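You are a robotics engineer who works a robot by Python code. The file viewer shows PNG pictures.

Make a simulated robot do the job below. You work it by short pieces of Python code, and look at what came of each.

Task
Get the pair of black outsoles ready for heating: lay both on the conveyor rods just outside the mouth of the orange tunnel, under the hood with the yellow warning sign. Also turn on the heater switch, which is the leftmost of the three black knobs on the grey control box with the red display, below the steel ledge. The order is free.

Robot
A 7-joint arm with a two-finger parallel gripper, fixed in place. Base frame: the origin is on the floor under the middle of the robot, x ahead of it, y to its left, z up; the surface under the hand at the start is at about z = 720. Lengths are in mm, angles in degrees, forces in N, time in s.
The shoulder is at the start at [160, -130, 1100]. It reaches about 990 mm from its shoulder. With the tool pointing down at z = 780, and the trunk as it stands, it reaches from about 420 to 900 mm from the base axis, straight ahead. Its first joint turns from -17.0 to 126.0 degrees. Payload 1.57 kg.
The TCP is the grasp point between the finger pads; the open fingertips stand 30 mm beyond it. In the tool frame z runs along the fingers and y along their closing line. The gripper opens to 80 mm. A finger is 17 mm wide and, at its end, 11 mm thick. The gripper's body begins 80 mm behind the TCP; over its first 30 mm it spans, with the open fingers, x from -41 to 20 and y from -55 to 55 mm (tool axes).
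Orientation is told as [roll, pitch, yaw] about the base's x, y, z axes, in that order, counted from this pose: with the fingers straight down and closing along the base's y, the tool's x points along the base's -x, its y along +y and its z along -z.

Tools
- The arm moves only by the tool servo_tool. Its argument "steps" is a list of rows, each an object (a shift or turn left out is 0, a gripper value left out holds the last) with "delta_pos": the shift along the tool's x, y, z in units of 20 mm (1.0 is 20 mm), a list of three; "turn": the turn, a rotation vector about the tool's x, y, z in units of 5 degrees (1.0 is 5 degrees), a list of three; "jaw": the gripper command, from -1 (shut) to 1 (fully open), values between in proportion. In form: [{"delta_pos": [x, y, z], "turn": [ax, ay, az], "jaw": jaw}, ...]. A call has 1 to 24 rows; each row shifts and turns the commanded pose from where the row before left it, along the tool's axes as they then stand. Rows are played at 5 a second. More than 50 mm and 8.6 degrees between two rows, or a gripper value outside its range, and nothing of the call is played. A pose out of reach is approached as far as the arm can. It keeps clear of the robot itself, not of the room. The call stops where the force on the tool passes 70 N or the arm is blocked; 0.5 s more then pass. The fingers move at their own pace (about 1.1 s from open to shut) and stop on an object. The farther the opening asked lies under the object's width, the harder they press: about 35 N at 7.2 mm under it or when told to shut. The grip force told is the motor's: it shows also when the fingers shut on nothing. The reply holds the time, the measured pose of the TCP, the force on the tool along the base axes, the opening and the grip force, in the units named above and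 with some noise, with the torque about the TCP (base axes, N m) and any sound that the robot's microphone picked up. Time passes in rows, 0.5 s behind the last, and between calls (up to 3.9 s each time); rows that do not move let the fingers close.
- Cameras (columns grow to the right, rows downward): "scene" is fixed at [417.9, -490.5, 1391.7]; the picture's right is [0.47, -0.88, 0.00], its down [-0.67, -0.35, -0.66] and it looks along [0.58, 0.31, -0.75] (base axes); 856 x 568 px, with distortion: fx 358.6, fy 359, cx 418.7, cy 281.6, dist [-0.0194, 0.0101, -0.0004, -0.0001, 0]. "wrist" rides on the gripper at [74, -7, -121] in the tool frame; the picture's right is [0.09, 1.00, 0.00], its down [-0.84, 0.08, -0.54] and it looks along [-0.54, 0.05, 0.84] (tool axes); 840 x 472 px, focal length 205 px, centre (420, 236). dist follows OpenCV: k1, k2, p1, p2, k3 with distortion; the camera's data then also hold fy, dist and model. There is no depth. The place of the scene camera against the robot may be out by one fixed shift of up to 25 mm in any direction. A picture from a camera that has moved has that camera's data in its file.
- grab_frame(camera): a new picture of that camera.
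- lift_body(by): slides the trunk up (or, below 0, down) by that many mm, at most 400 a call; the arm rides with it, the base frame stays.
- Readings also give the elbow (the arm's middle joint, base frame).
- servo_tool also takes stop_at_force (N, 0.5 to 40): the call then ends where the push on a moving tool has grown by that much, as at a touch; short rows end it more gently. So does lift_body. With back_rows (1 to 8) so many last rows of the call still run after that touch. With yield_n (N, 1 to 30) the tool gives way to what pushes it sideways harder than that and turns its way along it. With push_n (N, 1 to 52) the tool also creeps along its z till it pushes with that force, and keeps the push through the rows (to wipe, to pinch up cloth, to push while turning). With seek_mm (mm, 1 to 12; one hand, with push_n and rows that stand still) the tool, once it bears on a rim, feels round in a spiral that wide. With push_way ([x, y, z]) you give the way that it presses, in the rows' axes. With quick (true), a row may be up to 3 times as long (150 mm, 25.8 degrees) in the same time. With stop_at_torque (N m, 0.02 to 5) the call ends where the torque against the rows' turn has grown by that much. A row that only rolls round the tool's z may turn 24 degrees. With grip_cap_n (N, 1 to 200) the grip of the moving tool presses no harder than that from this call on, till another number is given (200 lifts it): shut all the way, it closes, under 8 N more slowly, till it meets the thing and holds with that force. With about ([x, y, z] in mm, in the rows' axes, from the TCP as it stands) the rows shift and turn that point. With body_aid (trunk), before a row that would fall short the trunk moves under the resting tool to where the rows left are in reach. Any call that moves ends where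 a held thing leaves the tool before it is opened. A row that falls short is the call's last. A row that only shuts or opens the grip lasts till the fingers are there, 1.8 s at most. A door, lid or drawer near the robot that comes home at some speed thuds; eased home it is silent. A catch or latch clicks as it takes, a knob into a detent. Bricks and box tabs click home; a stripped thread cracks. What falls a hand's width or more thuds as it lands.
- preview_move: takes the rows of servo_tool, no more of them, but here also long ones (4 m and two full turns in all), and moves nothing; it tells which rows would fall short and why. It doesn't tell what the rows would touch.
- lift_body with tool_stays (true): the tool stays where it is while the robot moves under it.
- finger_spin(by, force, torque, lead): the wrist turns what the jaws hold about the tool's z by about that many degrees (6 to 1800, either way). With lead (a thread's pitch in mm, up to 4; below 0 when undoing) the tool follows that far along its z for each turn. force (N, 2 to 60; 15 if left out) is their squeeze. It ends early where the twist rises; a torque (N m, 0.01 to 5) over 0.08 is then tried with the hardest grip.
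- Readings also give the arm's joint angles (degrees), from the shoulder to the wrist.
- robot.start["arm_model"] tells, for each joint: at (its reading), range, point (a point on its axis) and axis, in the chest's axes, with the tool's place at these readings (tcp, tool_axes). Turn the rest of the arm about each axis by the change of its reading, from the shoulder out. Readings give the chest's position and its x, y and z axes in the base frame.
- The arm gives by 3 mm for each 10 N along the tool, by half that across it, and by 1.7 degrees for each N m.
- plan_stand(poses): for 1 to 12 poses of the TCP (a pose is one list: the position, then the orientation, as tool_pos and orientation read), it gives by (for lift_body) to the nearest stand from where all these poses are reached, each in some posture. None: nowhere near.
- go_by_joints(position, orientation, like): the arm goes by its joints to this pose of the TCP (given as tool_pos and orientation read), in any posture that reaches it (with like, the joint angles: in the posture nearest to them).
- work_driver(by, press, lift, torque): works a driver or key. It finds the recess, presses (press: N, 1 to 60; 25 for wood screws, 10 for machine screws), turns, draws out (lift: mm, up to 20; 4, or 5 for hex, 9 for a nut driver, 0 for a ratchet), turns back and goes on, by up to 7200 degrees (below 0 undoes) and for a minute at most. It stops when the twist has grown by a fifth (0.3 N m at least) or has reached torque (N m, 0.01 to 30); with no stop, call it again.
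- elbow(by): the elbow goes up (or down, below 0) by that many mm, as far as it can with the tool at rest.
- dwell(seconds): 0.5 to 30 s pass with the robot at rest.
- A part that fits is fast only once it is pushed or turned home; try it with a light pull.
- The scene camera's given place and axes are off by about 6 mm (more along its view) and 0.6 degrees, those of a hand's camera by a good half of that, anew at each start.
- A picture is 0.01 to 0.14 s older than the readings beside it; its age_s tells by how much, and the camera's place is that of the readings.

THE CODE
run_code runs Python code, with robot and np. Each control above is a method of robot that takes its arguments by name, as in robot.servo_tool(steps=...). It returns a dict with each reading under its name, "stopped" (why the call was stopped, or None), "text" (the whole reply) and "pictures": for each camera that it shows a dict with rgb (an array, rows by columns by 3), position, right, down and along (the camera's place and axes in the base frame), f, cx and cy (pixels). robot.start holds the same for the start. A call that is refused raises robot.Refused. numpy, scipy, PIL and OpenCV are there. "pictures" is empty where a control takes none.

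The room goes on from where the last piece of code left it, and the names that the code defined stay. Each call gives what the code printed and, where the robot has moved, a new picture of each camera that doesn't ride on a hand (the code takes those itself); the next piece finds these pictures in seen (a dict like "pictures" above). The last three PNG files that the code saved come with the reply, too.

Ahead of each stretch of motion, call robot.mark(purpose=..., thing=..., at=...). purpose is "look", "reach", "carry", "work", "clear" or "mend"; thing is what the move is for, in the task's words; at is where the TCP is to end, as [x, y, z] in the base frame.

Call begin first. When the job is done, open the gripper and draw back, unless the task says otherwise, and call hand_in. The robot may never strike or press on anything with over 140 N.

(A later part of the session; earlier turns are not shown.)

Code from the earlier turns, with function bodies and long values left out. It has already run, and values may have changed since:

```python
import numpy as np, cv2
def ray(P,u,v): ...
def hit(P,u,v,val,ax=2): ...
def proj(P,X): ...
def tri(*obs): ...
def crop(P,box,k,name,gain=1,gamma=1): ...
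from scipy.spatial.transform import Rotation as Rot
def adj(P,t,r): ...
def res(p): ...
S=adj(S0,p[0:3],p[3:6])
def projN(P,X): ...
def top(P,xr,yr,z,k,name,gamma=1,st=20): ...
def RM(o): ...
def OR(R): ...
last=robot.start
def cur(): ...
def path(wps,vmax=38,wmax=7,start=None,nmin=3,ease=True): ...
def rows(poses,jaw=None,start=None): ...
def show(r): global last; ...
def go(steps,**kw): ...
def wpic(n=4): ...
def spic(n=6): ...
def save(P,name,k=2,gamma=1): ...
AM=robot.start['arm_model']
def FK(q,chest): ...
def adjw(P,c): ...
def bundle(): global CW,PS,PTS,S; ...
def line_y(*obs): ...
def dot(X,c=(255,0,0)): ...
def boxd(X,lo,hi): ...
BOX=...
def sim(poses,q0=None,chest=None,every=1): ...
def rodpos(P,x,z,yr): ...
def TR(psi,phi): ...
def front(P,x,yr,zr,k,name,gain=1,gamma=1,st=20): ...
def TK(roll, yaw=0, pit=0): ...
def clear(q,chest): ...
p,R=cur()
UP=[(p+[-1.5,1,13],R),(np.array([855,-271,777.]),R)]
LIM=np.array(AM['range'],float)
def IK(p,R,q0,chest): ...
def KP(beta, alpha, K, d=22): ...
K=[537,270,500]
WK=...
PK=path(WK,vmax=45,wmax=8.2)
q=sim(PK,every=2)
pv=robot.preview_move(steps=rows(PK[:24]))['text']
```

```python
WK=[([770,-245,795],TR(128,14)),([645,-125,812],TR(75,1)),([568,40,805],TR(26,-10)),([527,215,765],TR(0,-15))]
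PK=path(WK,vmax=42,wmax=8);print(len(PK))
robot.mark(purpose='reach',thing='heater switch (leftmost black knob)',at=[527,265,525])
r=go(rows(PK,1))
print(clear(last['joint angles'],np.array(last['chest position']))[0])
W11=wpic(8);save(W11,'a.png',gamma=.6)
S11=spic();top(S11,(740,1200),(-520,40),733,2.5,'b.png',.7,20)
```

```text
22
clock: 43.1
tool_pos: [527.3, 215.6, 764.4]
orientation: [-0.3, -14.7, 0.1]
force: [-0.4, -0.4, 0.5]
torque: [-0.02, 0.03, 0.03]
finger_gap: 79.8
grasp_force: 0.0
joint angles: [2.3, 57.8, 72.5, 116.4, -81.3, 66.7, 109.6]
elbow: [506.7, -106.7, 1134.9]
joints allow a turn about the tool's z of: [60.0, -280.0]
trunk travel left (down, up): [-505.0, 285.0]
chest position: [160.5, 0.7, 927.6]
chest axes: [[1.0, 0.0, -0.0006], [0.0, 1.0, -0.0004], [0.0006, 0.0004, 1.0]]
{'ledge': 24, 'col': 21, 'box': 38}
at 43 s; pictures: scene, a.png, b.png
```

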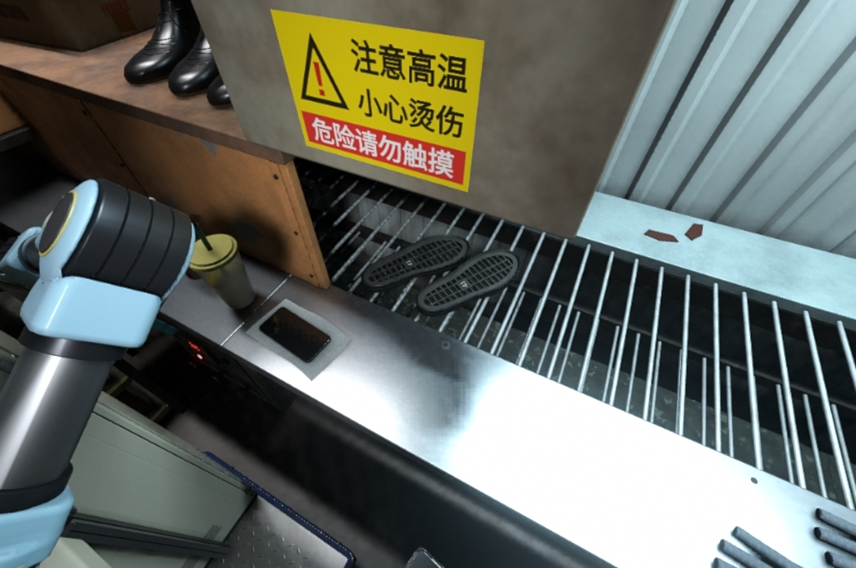

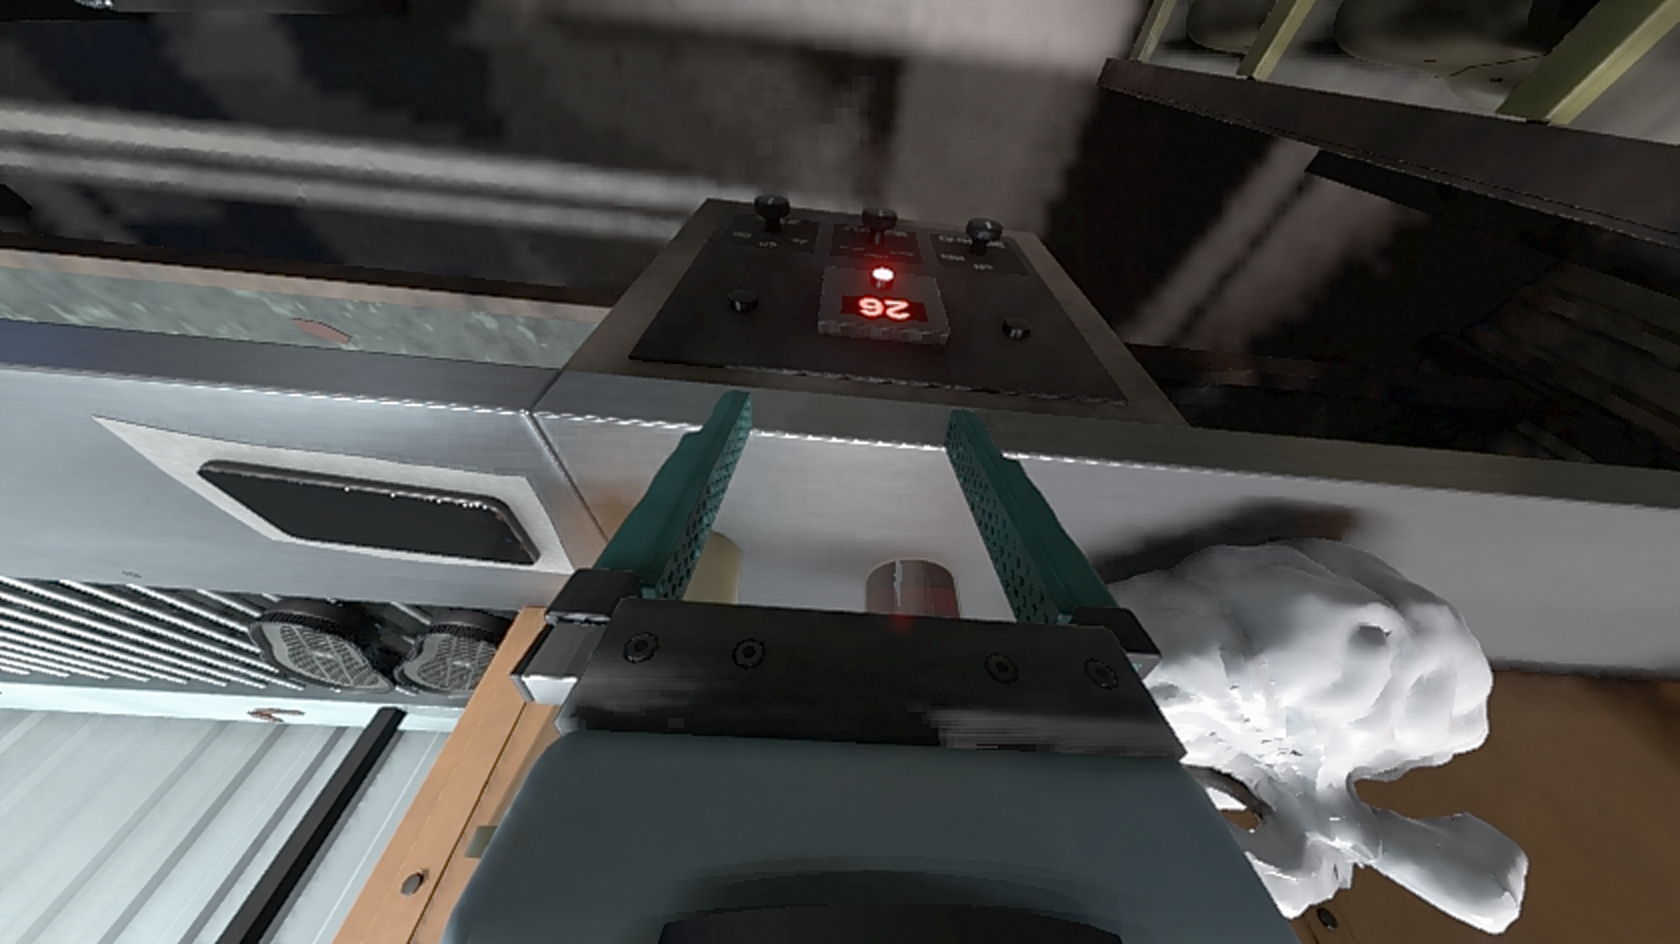

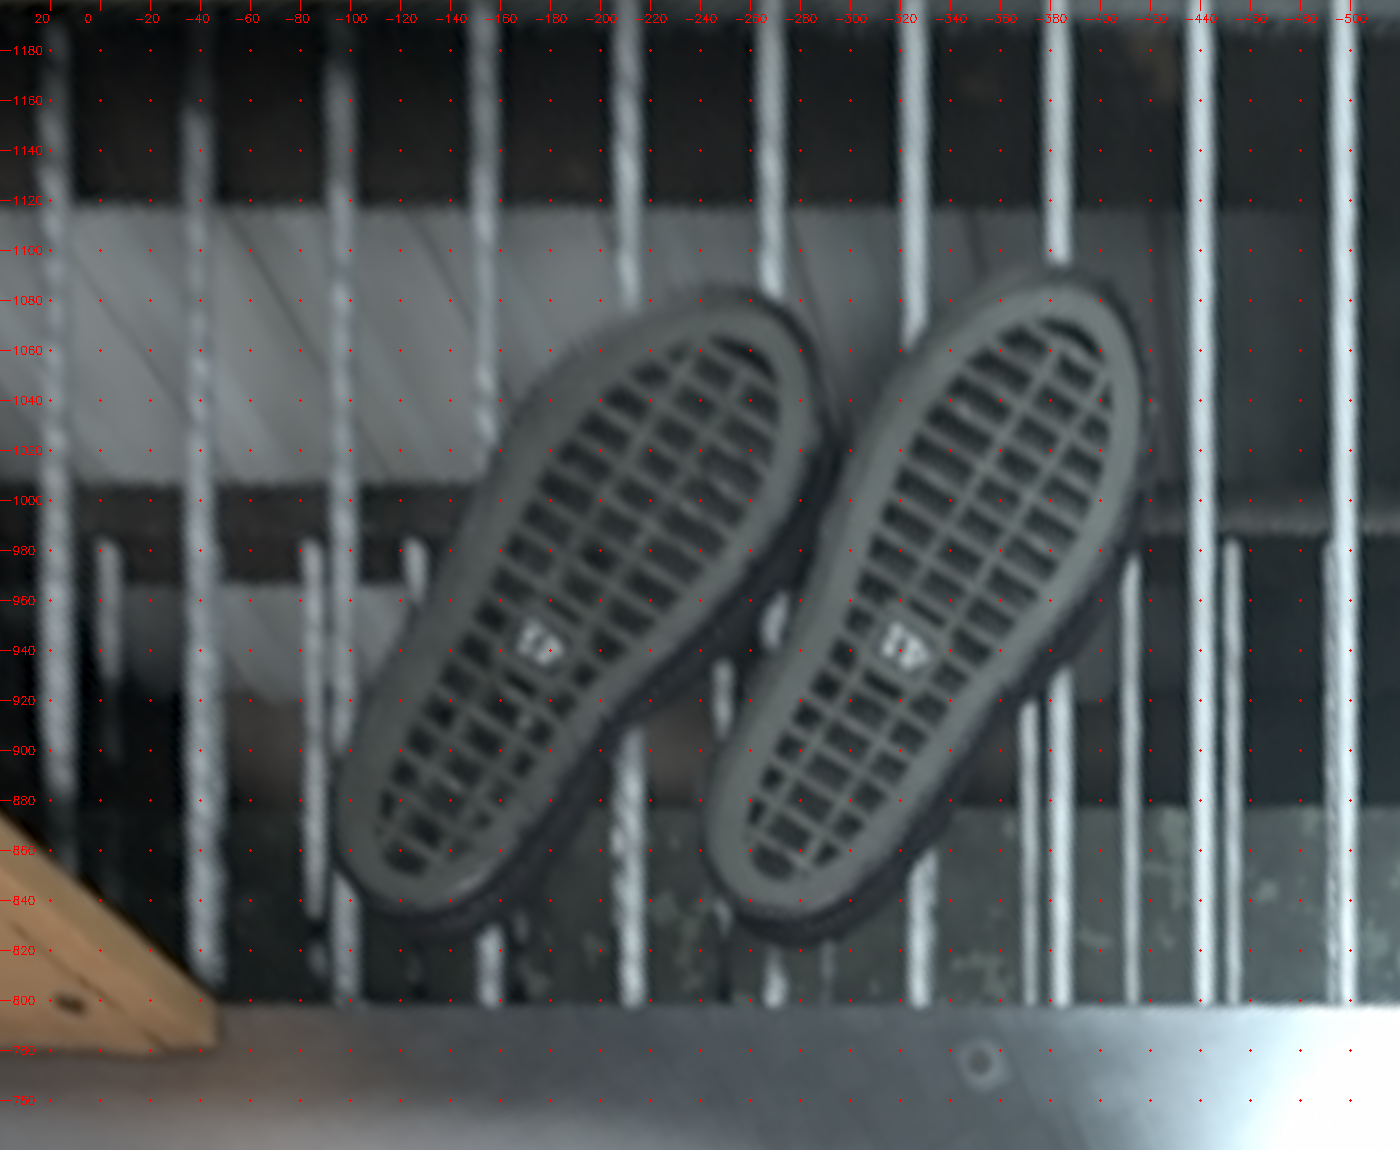

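```python
w11=adjw(W11,CW)
for n,a,b in [('lamp',(199,356),(440.7,136.7)),('disp',(193.5,345.5),(441.7,153.7)),('kL',(193,363.5),(491.7,115.2)),('kM',(217,376.5),(439.2,108.2)),('kR',(243,392.5),(385.2,102.7)),('bR',(226,360.5),(371,150.5)),('bL',(171,329),(508,164)),('corner',(282,411),(353,99.5)),('seam',(221,345.5),(265.5,205.5))]:
    print(n,tri((S,*a),(w11,*b)))
Q=dict(W11);Q['rgb']=W11['rgb']
crop(Q,(340,80,560,200),7,'a.png',3,.6)
front(w11,565,(20,420),(400,720),4,'b.png',3,.6)
```

```text
lamp (array([553.3, 240.1, 546.6]), [0.6, 0.6])
disp (array([560.6, 241.4, 586.7]), [0.1, 0.1])
kL (array([548.9, 341. , 428.7]), [2.8, 2.8])
kM (array([549.1, 240.7, 432.8]), [0.5, 0.5])
kR (array([549.7, 140.4, 431.4]), [0.1, 0.1])
bR (array([570.2, 140.8, 579.1]), [0.0, 0.0])
bL (array([568. , 340.5, 582.2]), [0.2, 0.2])
corner (array([574.4,  55.9, 344.2]), [0.7, 0.7])
seam (array([564.9,  67.9, 717.6]), [0.8, 0.8])
at 43 s; pictures: a.png, b.png
```

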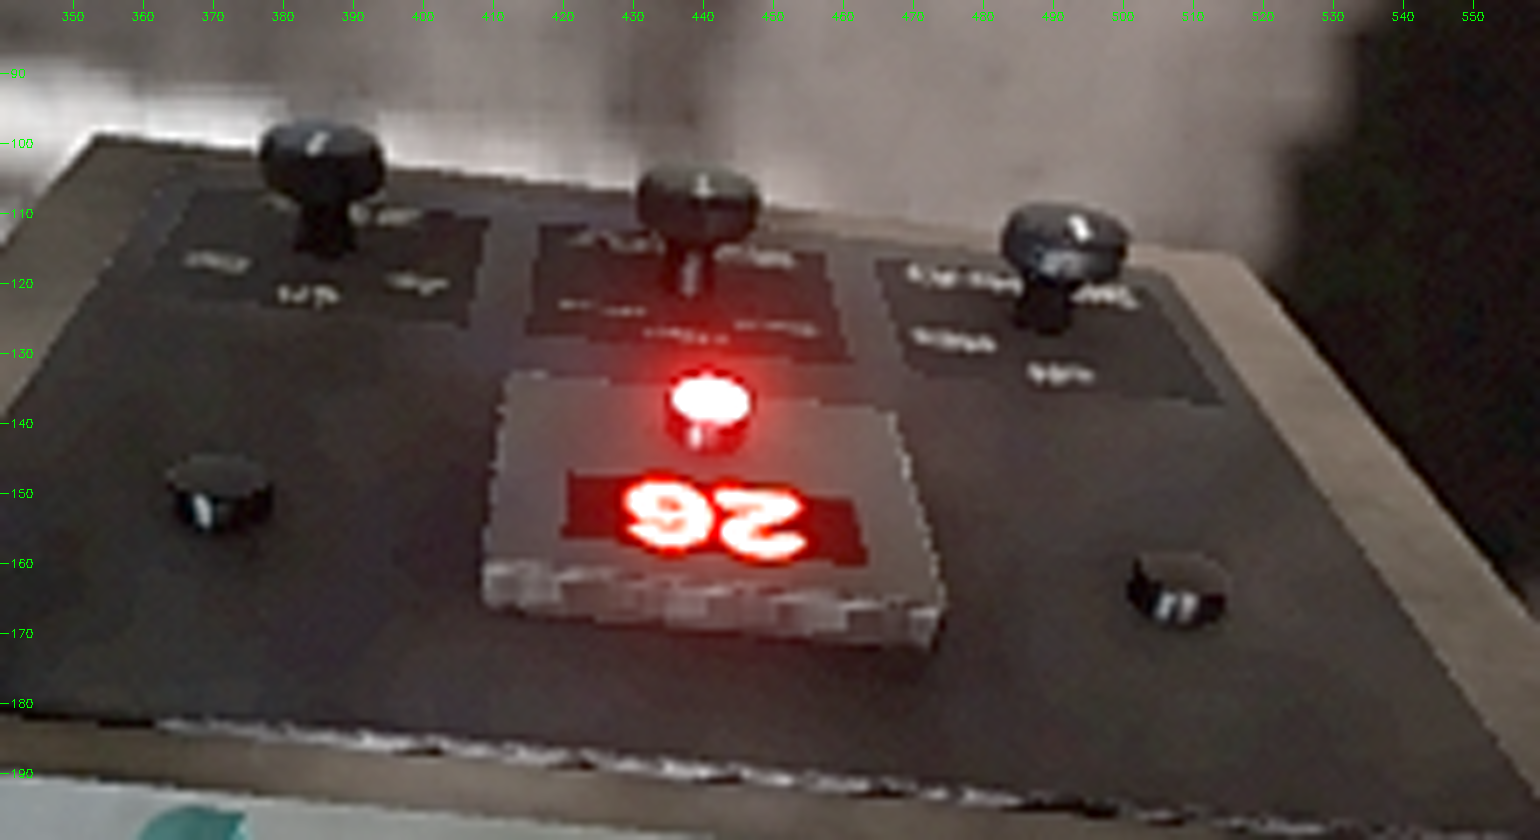

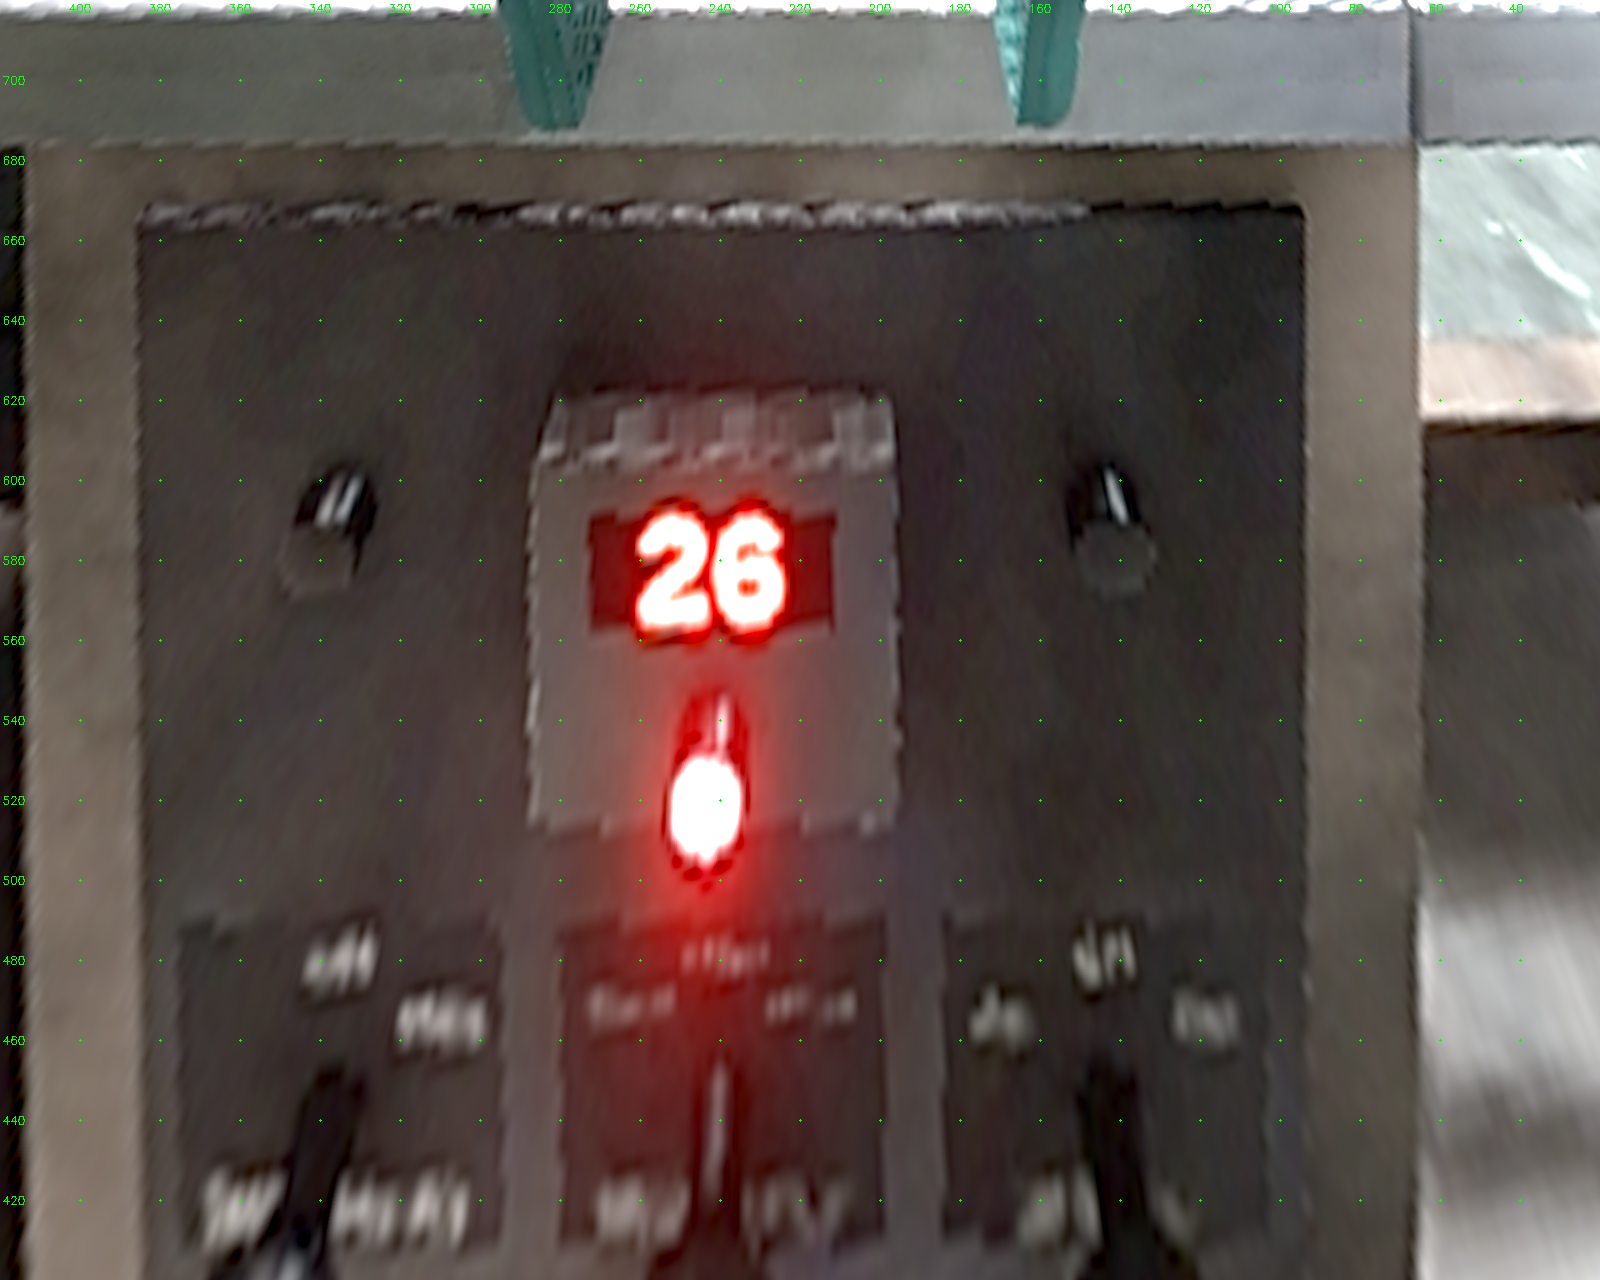

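```python
BOX['box']=([571,55,340],[800,425,690]);BOX['ledge']=([564,-2000,683],[806,2000,720]);BOX['disp']=([552,195,515],[575,287,620]);BOX['kM']=([540,222,413],[575,259,450])
BOX['cup']=([629,78,720],[730,176,945]);BOX['bottle']=([655,235,720],[730,305,890]);BOX['bag']=([600,310,720],[780,560,860])
K=np.array([548,341,431.])
for al in (20,28,35):
    s=''
    for b in (95,90,85,80,75,70,60,45,30,20):
        P,R=KP(b,al,K);s+='%d:%s  '%(b,robot.plan_stand(poses=[[float(a) for a in list(P)+list(OR(R))]])['by'])
    print(al,s)
def swivel(P,R,q0,chest):
    out=[]
    for q1 in range(-15,50,5):
        L0=LIM[0].copy();LIM[0]=[q1-1e-3,q1+1e-3]
        q,e=IK(P,R,q0,chest);LIM[0]=L0
        if e<.5:
            q0=q;c,pts=clear(q,chest);out.append((q.round(),pts[3].round(),{k:v for k,v in c.items() if v<30}))
    return out
for cz in (928,850):
  for b in (80,55,30):
    print('chest',cz,'beta',b)
    for o in swivel(*KP(b,28,K),[-10,95,65,95,-110,70,120],np.array([160.5,.7,cz])):print('  ',*o)
```

```text
20 95:-200.0  90:-100.0  85:0.0  80:0.0  75:0.0  70:0.0  60:0.0  45:0.0  30:0.0  20:0.0  
28 95:None  90:-100.0  85:0.0  80:0.0  75:0.0  70:0.0  60:0.0  45:0.0  30:0.0  20:0.0  
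35 95:None  90:-200.0  85:None  80:None  75:None  70:None  60:None  45:None  30:None  20:None  
chest 928 beta 80
   [ -15.  103.   61.   92. -137.   69.  130.] [526.   4. 821.] {'ledge': -2, 'col': 12, 'box': 12, 'cup': 27, 'disp': 16}
   [ -10.  114.   72.   92. -146.   77.  119.] [512. -30. 755.] {'ledge': -26, 'col': 12, 'box': -2, 'disp': 16}
chest 928 beta 55
chest 928 beta 30
chest 850 beta 80
   [ -15.   92.   61.  100. -129.   70.  133.] [539.   7. 819.] {'ledge': -7, 'col': 12, 'box': 12, 'cup': 16, 'disp': 16}
   [ -10.  103.   72.  100. -136.   80.  123.] [537. -25. 747.] {'ledge': -48, 'col': 12, 'box': -20, 'cup': 27, 'disp': 16}
chest 850 beta 55
   [ -10.   88.   49.  110. -159.   55.  168.] [552. -31. 842.] {'ledge': -13, 'col': 11, 'box': 12, 'cup': 25, 'disp': 28}
   [  -5.   94.   56.  110. -159.   58.  158.] [556. -63. 800.] {'ledge': -30, 'col': 11, 'box': -8, 'disp': 28}
   [  -0.  102.   63.  110. -159.   62.  146.] [549. -95. 747.] {'ledge': -58, 'col': 11, 'box': -8, 'disp': 28}
   [   5.  114.   71.  110. -161.   66.  132.] [ 526. -125.  677.] {'ledge': -31, 'col': 11, 'box': 12, 'disp': 28}
chest 850 beta 30
at 43 s; pictures: scene
```

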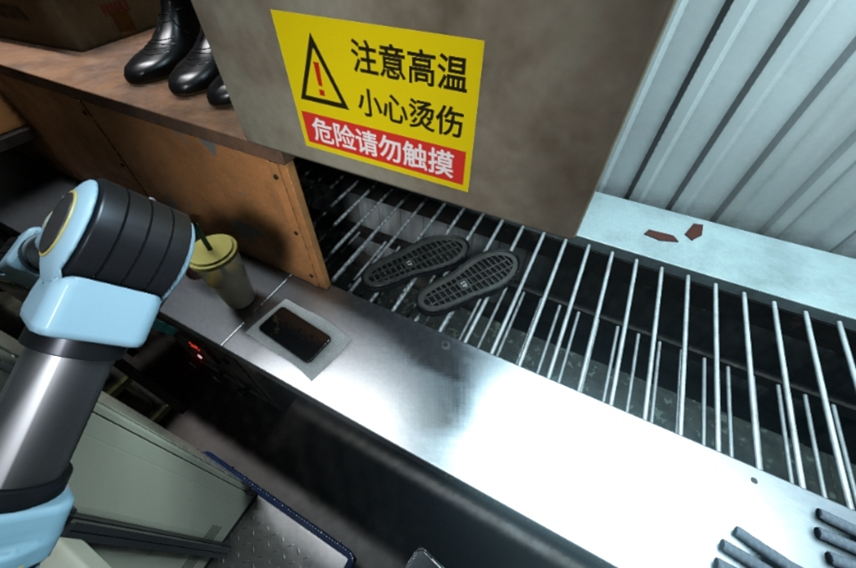

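```python
AX=np.array(AM['axis'],float);AX/=np.linalg.norm(AX,axis=1)[:,None];PT=np.array(AM['point'],float);AT=np.array(AM['at'],float)
KX=[np.array([[0,-a[2],a[1]],[a[2],0,-a[0]],[-a[1],a[0],0]]) for a in AX];K2=[k@k for k in KX];I3=np.eye(3)
TA=Rot.from_matrix(np.array(AM['tool_axes']).T).as_matrix();TC=np.array(AM['tcp'],float)
def FKa(q,chest):
    R=I3;t=np.zeros(3);pts=np.zeros((7,3));ax=np.zeros((7,3));d=np.radians(np.array(q)-AT);s=np.sin(d);c=1-np.cos(d)
    for i in range(7):
        pts[i]=R@PT[i]+t+chest;ax[i]=R@AX[i]
        Ri=I3+s[i]*KX[i]+c[i]*K2[i];t=R@(PT[i]-Ri@PT[i])+t;R=R@Ri
    return R@TC+t+chest,R@TA,pts,ax
def FK(q,chest):return FKa(q,chest)[:3]
def IK(p,R,q0,chest,fix=None,lim=True):
    q=np.array(q0,float);lo,hi=(LIM[:,0],LIM[:,1]) if lim else (LIM[:,0]-[5,0,0,0,90,0,90],LIM[:,1]+[0,0,0,0,90,0,90])
    if fix:q[fix[0]]=fix[1]
    for it in range(50):
        t,Q,pts,ax=FKa(q,chest);e=np.r_[p-t,cv2.Rodrigues(R@Q.T)[0].ravel()*300]
        if np.abs(e).max()<.05:break
        J=np.vstack([np.cross(ax,t-pts).T,ax.T*300])*np.pi/180
        if fix:J[:,fix[0]]=0
        for k in range(3):
            dq=J.T@np.linalg.solve(J@J.T+.01*np.eye(6),e)
            bad=((q<=lo+1e-6)&(dq<0))|((q>=hi-1e-6)&(dq>0))
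            if not bad.any():break
            J[:,bad]=0
        q=np.clip(q+dq*min(1,10/max(1e-9,np.abs(dq).max())),lo,hi)
    return q,np.abs(e).max()
def spheres(q,chest):
    t,R,pts=FK(q,chest);w=pts[5];a=(pts[4]-w)/np.linalg.norm(pts[4]-w);u=(pts[2]-pts[1])/np.linalg.norm(pts[2]-pts[1])
    arm=[(w,42),(w+a*35,50),(w+a*70,35),(w+a*110,35),(w+a*160,48),(w+a*200,52),(w+a*250,56),(w+a*300,60),(pts[3],66),(pts[1]+u*320,58),(pts[1]+u*230,42),(w+R[:,2]*60,46)]
    hand=[(t+R@[0,0,-125],42),(t+R@[80,-7,-125],22)]+[(t+R@[x,y,z],0) for x in(-41,20) for y in(-55,-25,0,25,55) for z in(-80,-110)]+[(t+R@[x,y,30],0) for x in(-8.5,8.5) for y in(-51,51)]
    return arm,hand,pts
def dist(sp,keys=None):
    Cn=np.array([c for c,r in sp]);r=np.array([r for c,r in sp])
    return {k:round(float((np.linalg.norm(np.maximum(np.maximum(np.array(b[0])-Cn,Cn-np.array(b[1])),0),axis=1)-r).min())) for k,b in BOX.items()}
def clear(q,chest):
    a,h,pts=spheres(q,chest);d=dist(a+h);return {k:v for k,v in d.items() if v<40},pts
def family(P,R,chest):
    out=[];q=np.array([-15,100,50,90,-130,60,130.])
    for q3 in range(10,140,6):
        qq,e=IK(P,R,q,chest,fix=(2,q3),lim=False)
        if e<.5:
            q=qq
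            if q[0]>=-15:
                a,h,pts=spheres(q,chest);d=dist(a);out.append((q.round(),pts[3].round(),d['col'],min(v for k,v in d.items() if k!='col')))
    return out
for cz in (1060,1000,928,700,560):
  for b in (80,50,20):
    print('chest',cz,'beta',b)
    for o in family(*KP(b,27,K),np.array([160.5,.7,cz])):
        if o[2]>-8:print('  ',*o)
```

```text
1. -179.   48.  103.] [ 363. -149.  651.] 5 43
chest 1000 beta 20
   [  -9.  114.   34.   82. -226.   57.  224.] [506. -52. 805.] 19 -13
   [  -3.  118.   40.   82. -230.   52.  217.] [498. -87. 782.] 19 -14
   [   3.  123.   46.   82. -234.   45.  211.] [ 482. -120.  756.] 19 0
   [   9.  129.   52.   82. -238.   38.  203.] [ 458. -148.  727.] 16 24
   [  16.  136.   58.   82. -240.   30.  195.] [ 425. -170.  697.] 12 47
   [  22.  143.   64.   82. -241.   22.  184.] [ 383. -183.  667.] 8 47
   [  29.  152.   70.   82. -234.   13.  166.] [ 333. -184.  639.] 2 47
chest 928 beta 80
   [ -13.  105.   64.   92. -138.   71.  127.] [526.  -7. 806.] 19 -5
   [ -11.  111.   70.   92. -143.   75.  121.] [518. -25. 771.] 19 -24
   [  -9.  117.   76.   92. -147.   79.  115.] [504. -39. 737.] 19 -18
   [  -7.  123.   82.   92. -152.   83.  109.] [486. -49. 704.] 19 -1
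   [  -7.  129.   88.   92. -157.   85.  103.] [465. -54. 674.] 17 25
   [  -7.  135.   94.   92. -162.   87.   97.] [442. -57. 648.] 14 46
   [  -8.  139.  100.   92. -167.   89.   92.] [420. -56. 627.] 12 46
   [  -9.  144.  106.   92. -171.   90.   87.] [398. -53. 610.] -1 46
chest 928 beta 50
   [ -14.   94.   40.  102. -175.   50.  184.] [542. -11. 870.] 19 3
   [  -8.   99.   46.  102. -174.   51.  174.] [545. -45. 840.] 19 -8
   [  -3.  105.   52.  102. -174.   52.  163.] [541. -77. 804.] 19 -24
   [   2.  111.   58.  102. -173.   53.  152.] [ 529. -107.  764.] 19 -38
   [   6.  119.   64.  102. -173.   54.  140.] [ 507. -132.  720.] 19 -19
   [  10.  127.   70.  102. -173.   56.  128.] [ 476. -149.  676.] 18 20
   [  14.  135.   76.  102. -174.   57.  116.] [ 438. -158.  635.] 14 43
   [  16.  144.   82.  102. -174.   58.  105.] [ 396. -158.  601.] 9 43
   [  17.  151.   88.  102. -175.   59.   95.] [ 356. -150.  575.] 1 43
chest 928 beta 20
   [ -14.  101.   28.   96. -216.   66.  227.] [532. -15. 819.] 19 -20
   [  -8.  105.   34.   96. -219.   61.  219.] [535. -55. 795.] 19 -36
   [  -2.  109.   40.   96. -222.   55.  212.] [529. -95. 767.] 19 -40
   [   5.  115.   46.   96. -224.   49.  203.] [ 515. -132.  734.] 19 -27
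   [  12.  122.   52.   96. -225.   42.  193.] [ 489. -166.  696.] 19 7
   [  19.  130.   58.   96. -224.   34.  180.] [ 451. -193.  655.] 15 47
   [  26.  139.   64.   96. -217.   26.  162.] [ 399. -207.  612.] 10 47
   [  35.  152.   70.   96. -197.   19.  127.] [ 329. -203.  568.] 2 47
chest 700 beta 80
   [ -14.   71.   64.  107. -109.   67.  130.] [526.  -2. 816.] 19 10
   [ -12.   77.   70.  107. -112.   73.  128.] [539. -15. 781.] 19 -16
   [ -10.   83.   76.  107. -116.   80.  124.] [549. -26. 741.] 19 -52
   [  -8.   90.   82.  107. -121.   86.  121.] [553. -33. 697.] 19 -60
   [  -8.   97.   88.  107. -126.   93.  116.] [551. -38. 652.] 19 -34
   [  -8.  104.   94.  107. -131.   99.  112.] [543. -38. 608.] 19 -30
   [  -9.  110.  100.  107. -137.  104.  106.] [530. -35. 567.] 19 -24
   [ -10.  117.  106.  107. -143.  109.  101.] [513. -28. 530.] 19 -14
   [ -12.  122.  112.  107. -149.  113.   95.] [494. -20. 500.] 19 1
chest 700 beta 50
   [ -12.   61.   46.  121. -154.   45.  185.] [511. -24. 871.] 19 24
   [  -8.   66.   52.  121. -151.   48.  177.] [528. -46. 845.] 19 9
   [  -4.   71.   58.  121. -149.   51.  169.] [544. -69. 812.] 19 -15
   [  -0.   77.   64.  121. -148.   55.  160.] [556. -92. 772.] 19 -37
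   [   3.   85.   70.  121. -147.   60.  151.] [ 563. -113.  724.] 19 -62
   [   5.   93.   76.  121. -147.   65.  142.] [ 563. -129.  670.] 19 -53
   [   7.  102.   82.  121. -148.   71.  133.] [ 555. -140.  612.] 19 6
   [   8.  111.   88.  121. -150.   76.  124.] [ 537. -142.  555.] 19 19
   [   8.  120.   94.  121. -153.   81.  116.] [ 514. -138.  504.] 19 30
   [   7.  127.  100.  121. -156.   84.  108.] [ 486. -128.  461.] 19 42
   [   5.  134.  106.  121. -158.   87.  101.] [ 459. -116.  428.] 16 43
   [   2.  140.  112.  121. -161.   90.   95.] [ 434. -102.  404.] 13 43
   [  -2.  144.  118.  121. -164.   91.   90.] [411. -88. 386.] 11 43
   [  -5.  148.  124.  121. -166.   92.   85.] [391. -75. 372.] 3 43
chest 700 beta 20
   [ -12.   69.   34.  124. -200.   65.  226.] [535. -27. 812.] 19 -21
   [  -7.   73.   40.  124. -200.   63.  219.] [549. -59. 788.] 19 -42
   [  -1.   78.   46.  124. -199.   60.  210.] [559. -92. 757.] 19 -60
   [   4.   84.   52.  124. -198.   57.  201.] [ 564. -126.  718.] 19 -66
   [   9.   91.   58.  124. -196.   54.  189.] [ 562. -159.  671.] 19 -54
   [  14.  100.   64.  124. -193.   52.  176.] [ 551. -188.  615.] 19 3
   [  18.  110.   70.  124. -188.   50.  161.] [ 528. -210.  553.] 19 47
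   [  22.  121.   76.  124. -182.   49.  145.] [ 492. -220.  488.] 19 47
   [  24.  132.   82.  124. -176.   49.  128.] [ 446. -216.  428.] 15 47
   [  26.  142.   88.  124. -171.   50.  113.] [ 398. -201.  381.] 10 47
   [  25.  151.   94.  124. -168.   52.  100.] [ 355. -179.  350.] 5 47
chest 560 beta 80
   [-14.  50.  64. 106. -86.  60. 120.] [462. -19. 806.] 16 46
   [-11.  55.  70. 106. -90.  66. 120.] [483. -27. 782.] 18 25
   [ -9.  60.  76. 106. -94.  72. 120.] [503. -34. 753.] 19 -6
   [ -8.  66.  82. 106. -98.  79. 119.] [522. -39. 717.] 19 -32
   [  -7.   73.   88.  106. -103.   86.  117.] [537. -41. 677.] 19 -45
   [  -8.   80.   94.  106. -108.   93.  115.] [547. -39. 634.] 19 -31
   [  -8.   87.  100.  106. -113.  101.  113.] [552. -33. 590.] 19 -38
   [ -10.   94.  106.  106. -119.  108.  109.] [550. -23. 546.] 19 -45
   [ -12.  100.  112.  106. -125.  114.  105.] [543. -10. 506.] 19 -44
chest 560 beta 50
   [ -13.   37.   46.  123. -138.   28.  184.] [412. -42. 864.] 11 43
   [  -9.   40.   52.  123. -134.   31.  178.] [431. -57. 852.] 13 43
   [  -5.   44.   58.  123. -131.   35.  171.] [452. -72. 835.] 15 43
   [  -1.   49.   64.  123. -129.   39.  165.] [473. -87. 813.] 18 33
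   [   2.   55.   70.  123. -127.   44.  159.] [ 496. -103.  783.] 19 8
   [   4.   61.   76.  123. -126.   51.  152.] [ 519. -118.  746.] 19 -27
   [   6.   69.   82.  123. -126.   58.  146.] [ 540. -130.  699.] 19 -47
   [   7.   78.   88.  123. -127.   66.  140.] [ 555. -136.  645.] 19 -27
   [   6.   87.   94.  123. -129.   73.  133.] [ 564. -136.  587.] 19 4
   [   5.   96.  100.  123. -132.   81.  127.] [ 563. -129.  528.] 19 1
   [   3.  104.  106.  123. -135.   88.  120.] [ 555. -116.  475.] 19 2
   [   1.  111.  112.  123. -139.   94.  114.] [541. -99. 429.] 19 7
   [  -2.  118.  118.  123. -143.   99.  108.] [524. -79. 391.] 19 6
   [  -6.  123.  124.  123. -147.  103.  102.] [505. -60. 360.] 19 12
   [ -10.  127.  130.  123. -151.  106.   97.] [485. -41. 337.] 19 18
   [ -15.  131.  136.  123. -154.  108.   92.] [466. -22. 318.] 17 28
chest 560 beta 20
   [ -15.   45.   34.  131. -194.   56.  239.] [450. -32. 825.] 15 41
   [ -10.   47.   40.  131. -192.   55.  234.] [467. -52. 812.] 17 28
   [  -5.   51.   46.  131. -190.   54.  227.] [485. -74. 795.] 19 9
   [  -0.   55.   52.  131. -188.   53.  220.] [502. -97. 773.] 19 -13
   [   4.   60.   58.  131. -185.   52.  211.] [ 520. -121.  745.] 19 -31
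   [   8.   66.   64.  131. -181.   52.  201.] [ 536. -146.  708.] 19 -44
   [  11.   74.   70.  131. -177.   52.  190.] [ 550. -170.  660.] 19 -39
   [  14.   83.   76.  131. -173.   53.  177.] [ 558. -190.  603.] 19 14
   [  16.   92.   82.  131. -168.   55.  163.] [ 557. -203.  538.] 19 43
   [  17.  103.   88.  131. -165.   58.  150.] [ 547. -206.  470.] 19 47
   [  17.  113.   94.  131. -162.   61.  137.] [ 528. -199.  407.] 19 47
   [  15.  122.  100.  131. -160.   64.  127.] [ 503. -184.  353.] 19 47
   [  13.  130.  106.  131. -159.   67.  118.] [ 477. -165.  311.] 18 47
   [  10.  136.  112.  131. -159.   70.  110.] [ 452. -145.  280.] 15 47
   [   7.  141.  118.  131. -159.   72.  104.] [ 429. -126.  258.] 13 47
   [   2.  145.  124.  131. -159.   74.   99.] [ 409. -108.  242.] 11 47
   [  -2.  148.  130.  131. -160.   75.   95.] [391. -92. 231.] 9 47
   [  -6.  151.  136.  131. -160.   77.   91.] [376. -78. 222.] 8 47
at 43 s; pictures: none, as the robot has not moved
```

```python
for cz in (1040,1080,1110):
  for b in (80,72,50,20):
    print('chest',cz,'beta',b)
    for o in family(*KP(b,27,K),np.array([160.5,.7,cz])):
        if o[2]>-8:print('  ',*o)
```

```text
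chest 1040 beta 80
   [ -14.  123.   70.   76. -152.   66.  118.] [473. -15. 811.] 18 24
   [ -12.  128.   76.   76. -156.   69.  113.] [458. -28. 787.] 16 26
   [ -11.  132.   82.   76. -161.   71.  107.] [441. -37. 765.] 14 39
   [ -10.  137.   88.   76. -165.   72.  102.] [422. -43. 745.] 12 46
   [ -10.  141.   94.   76. -169.   73.   97.] [403. -46. 728.] 4 46
chest 1040 beta 72
   [ -14.  116.   58.   80. -153.   56.  135.] [496. -14. 848.] 19 26
   [ -10.  121.   64.   80. -156.   59.  128.] [486. -34. 820.] 19 21
   [  -8.  126.   70.   80. -160.   61.  121.] [470. -51. 793.] 18 18
   [  -6.  131.   76.   80. -163.   63.  114.] [451. -63. 767.] 15 30
   [  -4.  137.   82.   80. -167.   65.  108.] [429. -71. 744.] 13 43
   [  -4.  142.   88.   80. -171.   66.  102.] [406. -75. 724.] 6 43
chest 1040 beta 50
   [ -14.  110.   40.   85. -184.   46.  183.] [512. -15. 878.] 19 19
   [  -9.  114.   46.   85. -184.   45.  173.] [508. -45. 852.] 19 14
   [  -4.  119.   52.   85. -184.   44.  162.] [497. -74. 824.] 19 9
   [   1.  125.   58.   85. -184.   44.  151.] [ 480. -100.  794.] 18 9
   [   5.  131.   64.   85. -183.   43.  140.] [ 455. -120.  764.] 16 27
   [   9.  138.   70.   85. -183.   43.  128.] [ 425. -133.  734.] 12 43
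   [  12.  144.   76.   85. -182.   43.  116.] [ 391. -140.  708.] 9 43
   [  14.  151.   82.   85. -182.   42.  106.] [ 356. -140.  687.] 1 43
chest 1040 beta 20
   [ -11.  120.   34.   73. -229.   56.  228.] [484. -45. 814.] 19 6
   [  -5.  123.   40.   73. -235.   50.  222.] [477. -76. 795.] 19 5
   [   1.  128.   46.   73. -240.   44.  217.] [ 463. -104.  774.] 17 16
   [   6.  132.   52.   73. -245.   38.  212.] [ 442. -129.  751.] 15 36
   [  12.  138.   58.   73. -250.   31.  207.] [ 415. -149.  727.] 12 47
chest 1080 beta 80
   [ -15.  130.   76.   69. -158.   63.  113.] [442. -16. 813.] 15 46
   [ -14.  134.   82.   69. -162.   65.  108.] [427. -25. 795.] 13 46
   [ -13.  138.   88.   69. -166.   66.  103.] [410. -31. 778.] 8 46
   [ -13.  142.   94.   69. -170.   67.   99.] [394. -35. 764.] -4 46
chest 1080 beta 72
   [ -13.  124.   64.   73. -158.   55.  128.] [467. -25. 839.] 17 38
   [ -10.  129.   70.   73. -162.   57.  122.] [453. -40. 817.] 16 40
   [  -8.  134.   76.   73. -165.   58.  115.] [436. -51. 795.] 14 43
   [  -7.  138.   82.   73. -169.   59.  109.] [417. -59. 776.] 12 43
   [  -6.  143.   88.   73. -172.   60.  104.] [397. -64. 759.] 1 43
chest 1080 beta 50
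   [ -11.  119.   46.   77. -188.   42.  175.] [489. -39. 863.] 19 28
   [  -6.  123.   52.   77. -188.   41.  165.] [478. -65. 840.] 19 26
   [  -2.  128.   58.   77. -188.   40.  154.] [462. -87. 815.] 17 30
   [   2.  134.   64.   77. -188.   39.  143.] [ 440. -106.  789.] 14 41
   [   6.  139.   70.   77. -187.   38.  132.] [ 414. -118.  766.] 11 43
   [   9.  145.   76.   77. -186.   37.  121.] [ 385. -126.  744.] 8 43
   [  11.  151.   82.   77. -185.   37.  111.] [ 357. -127.  727.] -2 43
chest 1080 beta 20
   [ -14.  125.   34.   63. -233.   54.  233.] [457. -34. 823.] 17 30
   [  -9.  128.   40.   63. -239.   50.  229.] [452. -59. 809.] 16 30
   [  -4.  132.   46.   63. -245.   44.  226.] [441. -82. 793.] 15 36
   [   1.  135.   52.   63. -252.   39.  223.] [ 426. -102.  777.] 13 47
chest 1110 beta 80
chest 1110 beta 72
   [ -13.  131.   70.   67. -163.   52.  123.] [440. -28. 837.] 15 43
   [ -11.  135.   76.   67. -166.   54.  117.] [425. -39. 818.] 13 43
   [ -10.  139.   82.   67. -169.   55.  111.] [408. -47. 802.] 9 43
   [  -9.  143.   88.   67. -172.   55.  106.] [391. -52. 788.] -3 43
chest 1110 beta 50
   [ -13.  122.   46.   70. -191.   39.  178.] [472. -30. 873.] 18 39
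   [  -8.  126.   52.   70. -191.   38.  168.] [463. -54. 853.] 17 40
   [  -4.  131.   58.   70. -192.   37.  158.] [448. -74. 832.] 15 43
   [  -1.  135.   64.   70. -191.   35.  148.] [430. -91. 811.] 13 43
   [   2.  140.   70.   70. -191.   34.  138.] [ 408. -103.  792.] 11 43
   [   5.  145.   76.   70. -190.   33.  128.] [ 384. -110.  774.] 6 43
   [   7.  150.   82.   70. -189.   32.  118.] [ 360. -114.  759.] -3 43
chest 1110 beta 20
   [ -13.  132.   40.   53. -242.   49.  236.] [427. -41. 820.] 14 47
   [  -9.  135.   46.   53. -249.   45.  234.] [420. -60. 808.] 13 47
at 43 s; pictures: none, as the robot has not moved
```

```python
print('rack leg foot',tri((S,183,411),(w11,552,37)))
print('rack other',tri((S,134,353),(w11,656,82)))
for uv in [(20,300),(0,290)]:print(uv,hit(S,*uv,600,1),hit(S,*uv,550,1))
for al in (27,29,30,31,32):
    print(al,[robot.plan_stand(poses=[[float(a) for a in list(P)+list(OR(R))]])['by'] for P,R in [KP(b,al,K) for b in (80,70,50,30,18)]])
def flip(q):
    q=np.array(q,float);q[4]+=180;q[5]*=-1;q[6]-=180;return q
def jpath(qa,qb,chest,n=20,show=False):
    m={};A=FK(qa,chest)[0];B=FK(qb,chest)[0];dev=0;ym=0;zm=9999
    for s in np.linspace(0,1,n+1):
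        q=qa+(qb-qa)*s;a,h,pts=spheres(q,chest);d=dist(a+h);t=FK(q,chest)[0]
        for k in d:m[k]=min(m.get(k,999),d[k])
        u=np.clip((t-A)@(B-A)/((B-A)@(B-A)),0,1);dev=max(dev,np.linalg.norm(t-A-u*(B-A)));ym=max(ym,t[1]);zm=min(zm,t[2])
        if show:print(round(s,2),t.round(),FK(q,chest)[1][:,2],pts[3].round(),{k:v for k,v in d.items() if v<40})
    return {k:v for k,v in m.items() if v<40},round(dev),round(ym),round(zm)
ch=np.array([160.5,.7,1068]);q0=np.array(last['joint angles'])
p,R=cur();q1,e=IK(p,R,q0,ch,fix=(0,2));print(q1,e)
for name,qa in (('ride',q0),('stay',q1)):
  for P,b,al in [([530,320,520],75,22),([525,310,600],70,15),([530,310,720],60,15),([540,300,800],45,15),([540,300,800],70,15)]:
    R=KP(b,al,K)[1]
    for q1_ in (-10,0):
        qb,e=IK(np.array(P,float),R,[-10,100,60,90,-130,60,130.],ch,fix=(0,q1_),lim=False)
        if e<1:
            qb=flip(qb);print(name,P,b,al,qb.round(),jpath(qa,qb,ch))
```

```text
rack leg foot (array([447.3, 573.3,  11.3]), [3.6, 3.6])
rack other (array([513.9, 915.6,  70.1]), [1.6, 1.6])
(20, 300) [431.6 600.  709.3] [431.1 550.  739.7]
(0, 290) [425.7 600.  753.4] [425.4 550.  781.7]
27 [0.0, 0.0, 0.0, 0.0, 0.0]
29 [0.0, 0.0, 0.0, 0.0, 0.0]
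30 [0.0, 0.0, 0.0, 0.0, 0.0]
31 [None, None, None, None, None]
32 [None, None, None, None, None]
[   2.    82.5   70.7  115.5 -105.3   75.8  116.6] 0.008658938190478693
ride [530, 320, 520] 75 22 [-10. 111.  59.  89.  37. -59. -51.] ({'ledge': 0, 'col': -2, 'box': 0, 'cup': 18, 'disp': 1, 'kM': 34, 'bag': 33}, 225, 468, 520)
ride [530, 320, 520] 75 22 [  0. 141.  90.  89.  17. -75. -85.] ({'ledge': -12, 'col': -3, 'box': 0, 'cup': 22, 'disp': 4, 'kM': 34, 'bag': 0}, 262, 482, 520)
ride [525, 310, 600] 70 15 [-10.  92.  50. 101.  47. -45. -40.] ({'ledge': 16, 'col': -15, 'box': 24, 'cup': 26, 'disp': 11}, 194, 424, 600)
ride [525, 310, 600] 70 15 [  0. 108.  67. 101.  43. -60. -59.] ({'ledge': 0, 'col': -10, 'box': 0, 'cup': 29, 'disp': 11, 'bag': 27}, 214, 442, 600)
ride [530, 310, 720] 60 15 [-10.  71.  45. 114.  38. -33. -17.] ({'ledge': 18, 'col': -22, 'box': 25}, 170, 377, 720)
ride [530, 310, 720] 60 15 [  0.  84.  60. 114.  45. -45. -38.] ({'ledge': 18, 'col': -22, 'box': 25}, 191, 402, 720)
ride [540, 300, 800] 45 15 [-10.  58.  36. 122.  -5. -29.  33.] ({'ledge': 26, 'col': -22}, 124, 321, 800)
ride [540, 300, 800] 45 15 [  0.  66.  49. 122.  13. -30.   6.] ({'ledge': 26, 'col': -22}, 142, 339, 800)
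ride [540, 300, 800] 70 15 [-10.  60.  50. 113.  74. -35. -45.] ({'ledge': 38, 'col': -22}, 194, 397, 800)
ride [540, 300, 800] 70 15 [  0.  76.  68. 113.  69. -54. -54.] ({'ledge': 38, 'col': -22, 'bag': 37}, 221, 424, 800)
stay [530, 320, 520] 75 22 [-10. 111.  59.  89.  37. -59. -51.] ({'ledge': 19, 'col': -22, 'box': 16, 'cup': 27, 'disp': 9, 'kM': 34}, 246, 463, 520)
stay [530, 320, 520] 75 22 [  0. 141.  90.  89.  17. -75. -85.] ({'ledge': 0, 'col': -22, 'box': 0, 'cup': 37, 'disp': 0, 'kM': 34, 'bag': 0}, 290, 485, 520)
stay [525, 310, 600] 70 15 [-10.  92.  50. 101.  47. -45. -40.] ({'ledge': 20, 'col': -22, 'box': 27, 'cup': 26, 'disp': 11}, 225, 418, 600)
stay [525, 310, 600] 70 15 [  0. 108.  67. 101.  43. -60. -59.] ({'ledge': 11, 'col': -22, 'box': 16, 'cup': 37, 'disp': 11}, 247, 443, 600)
stay [530, 310, 720] 60 15 [-10.  71.  45. 114.  38. -33. -17.] ({'ledge': 18, 'col': -22, 'box': 25}, 200, 371, 720)
stay [530, 310, 720] 60 15 [  0.  84.  60. 114.  45. -45. -38.] ({'ledge': 18, 'col': -22, 'box': 25}, 217, 401, 720)
stay [540, 300, 800] 45 15 [-10.  58.  36. 122.  -5. -29.  33.] ({'ledge': 26, 'col': -22}, 160, 315, 744)
stay [540, 300, 800] 45 15 [  0.  66.  49. 122.  13. -30.   6.] ({'ledge': 26, 'col': -22}, 175, 336, 752)
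stay [540, 300, 800] 70 15 [-10.  60.  50. 113.  74. -35. -45.] ({'ledge': 27, 'col': -22}, 206, 392, 757)
stay [540, 300, 800] 70 15 [  0.  76.  68. 113.  69. -54. -54.] ({'ledge': 27, 'col': -22}, 216, 424, 759)
at 43 s; pictures: scene
```

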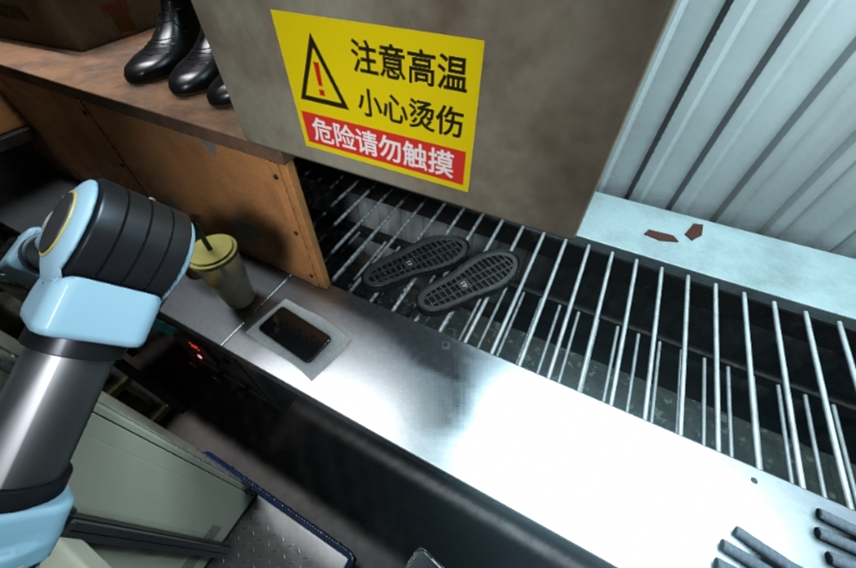

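```python
BOX['rack']=([-300,550,0],[560,1000,1600])
robot.mark(purpose='reach',thing='heater switch (leftmost black knob)',at=[537,337,450])
r=show(robot.lift_body(by=140,tool_stays=True))
chest=np.array(last['chest position']);q0=np.array(last['joint angles']);print(clear(q0,chest)[0])
```

```text
clock: 45.7
tool_pos: [527.2, 216.1, 763.9]
orientation: [-0.2, -14.7, 0.2]
force: [0.7, 0.1, 0.6]
torque: [0.0, 0.01, -0.02]
finger_gap: 79.8
grasp_force: 0.1
joint angles: [-3.6, 70.9, 59.6, 115.5, -99.2, 61.7, 119.8]
elbow: [542.3, -75.1, 1183.1]
trunk travel left (down, up): [-645.0, 145.0]
chest position: [160.1, 0.8, 1068.0]
chest axes: [[1.0, 0.0, -0.0006], [0.0, 1.0, -0.0005], [0.0006, 0.0005, 1.0]]
{'ledge': 27, 'col': 21}
at 46 s; pictures: scene
```

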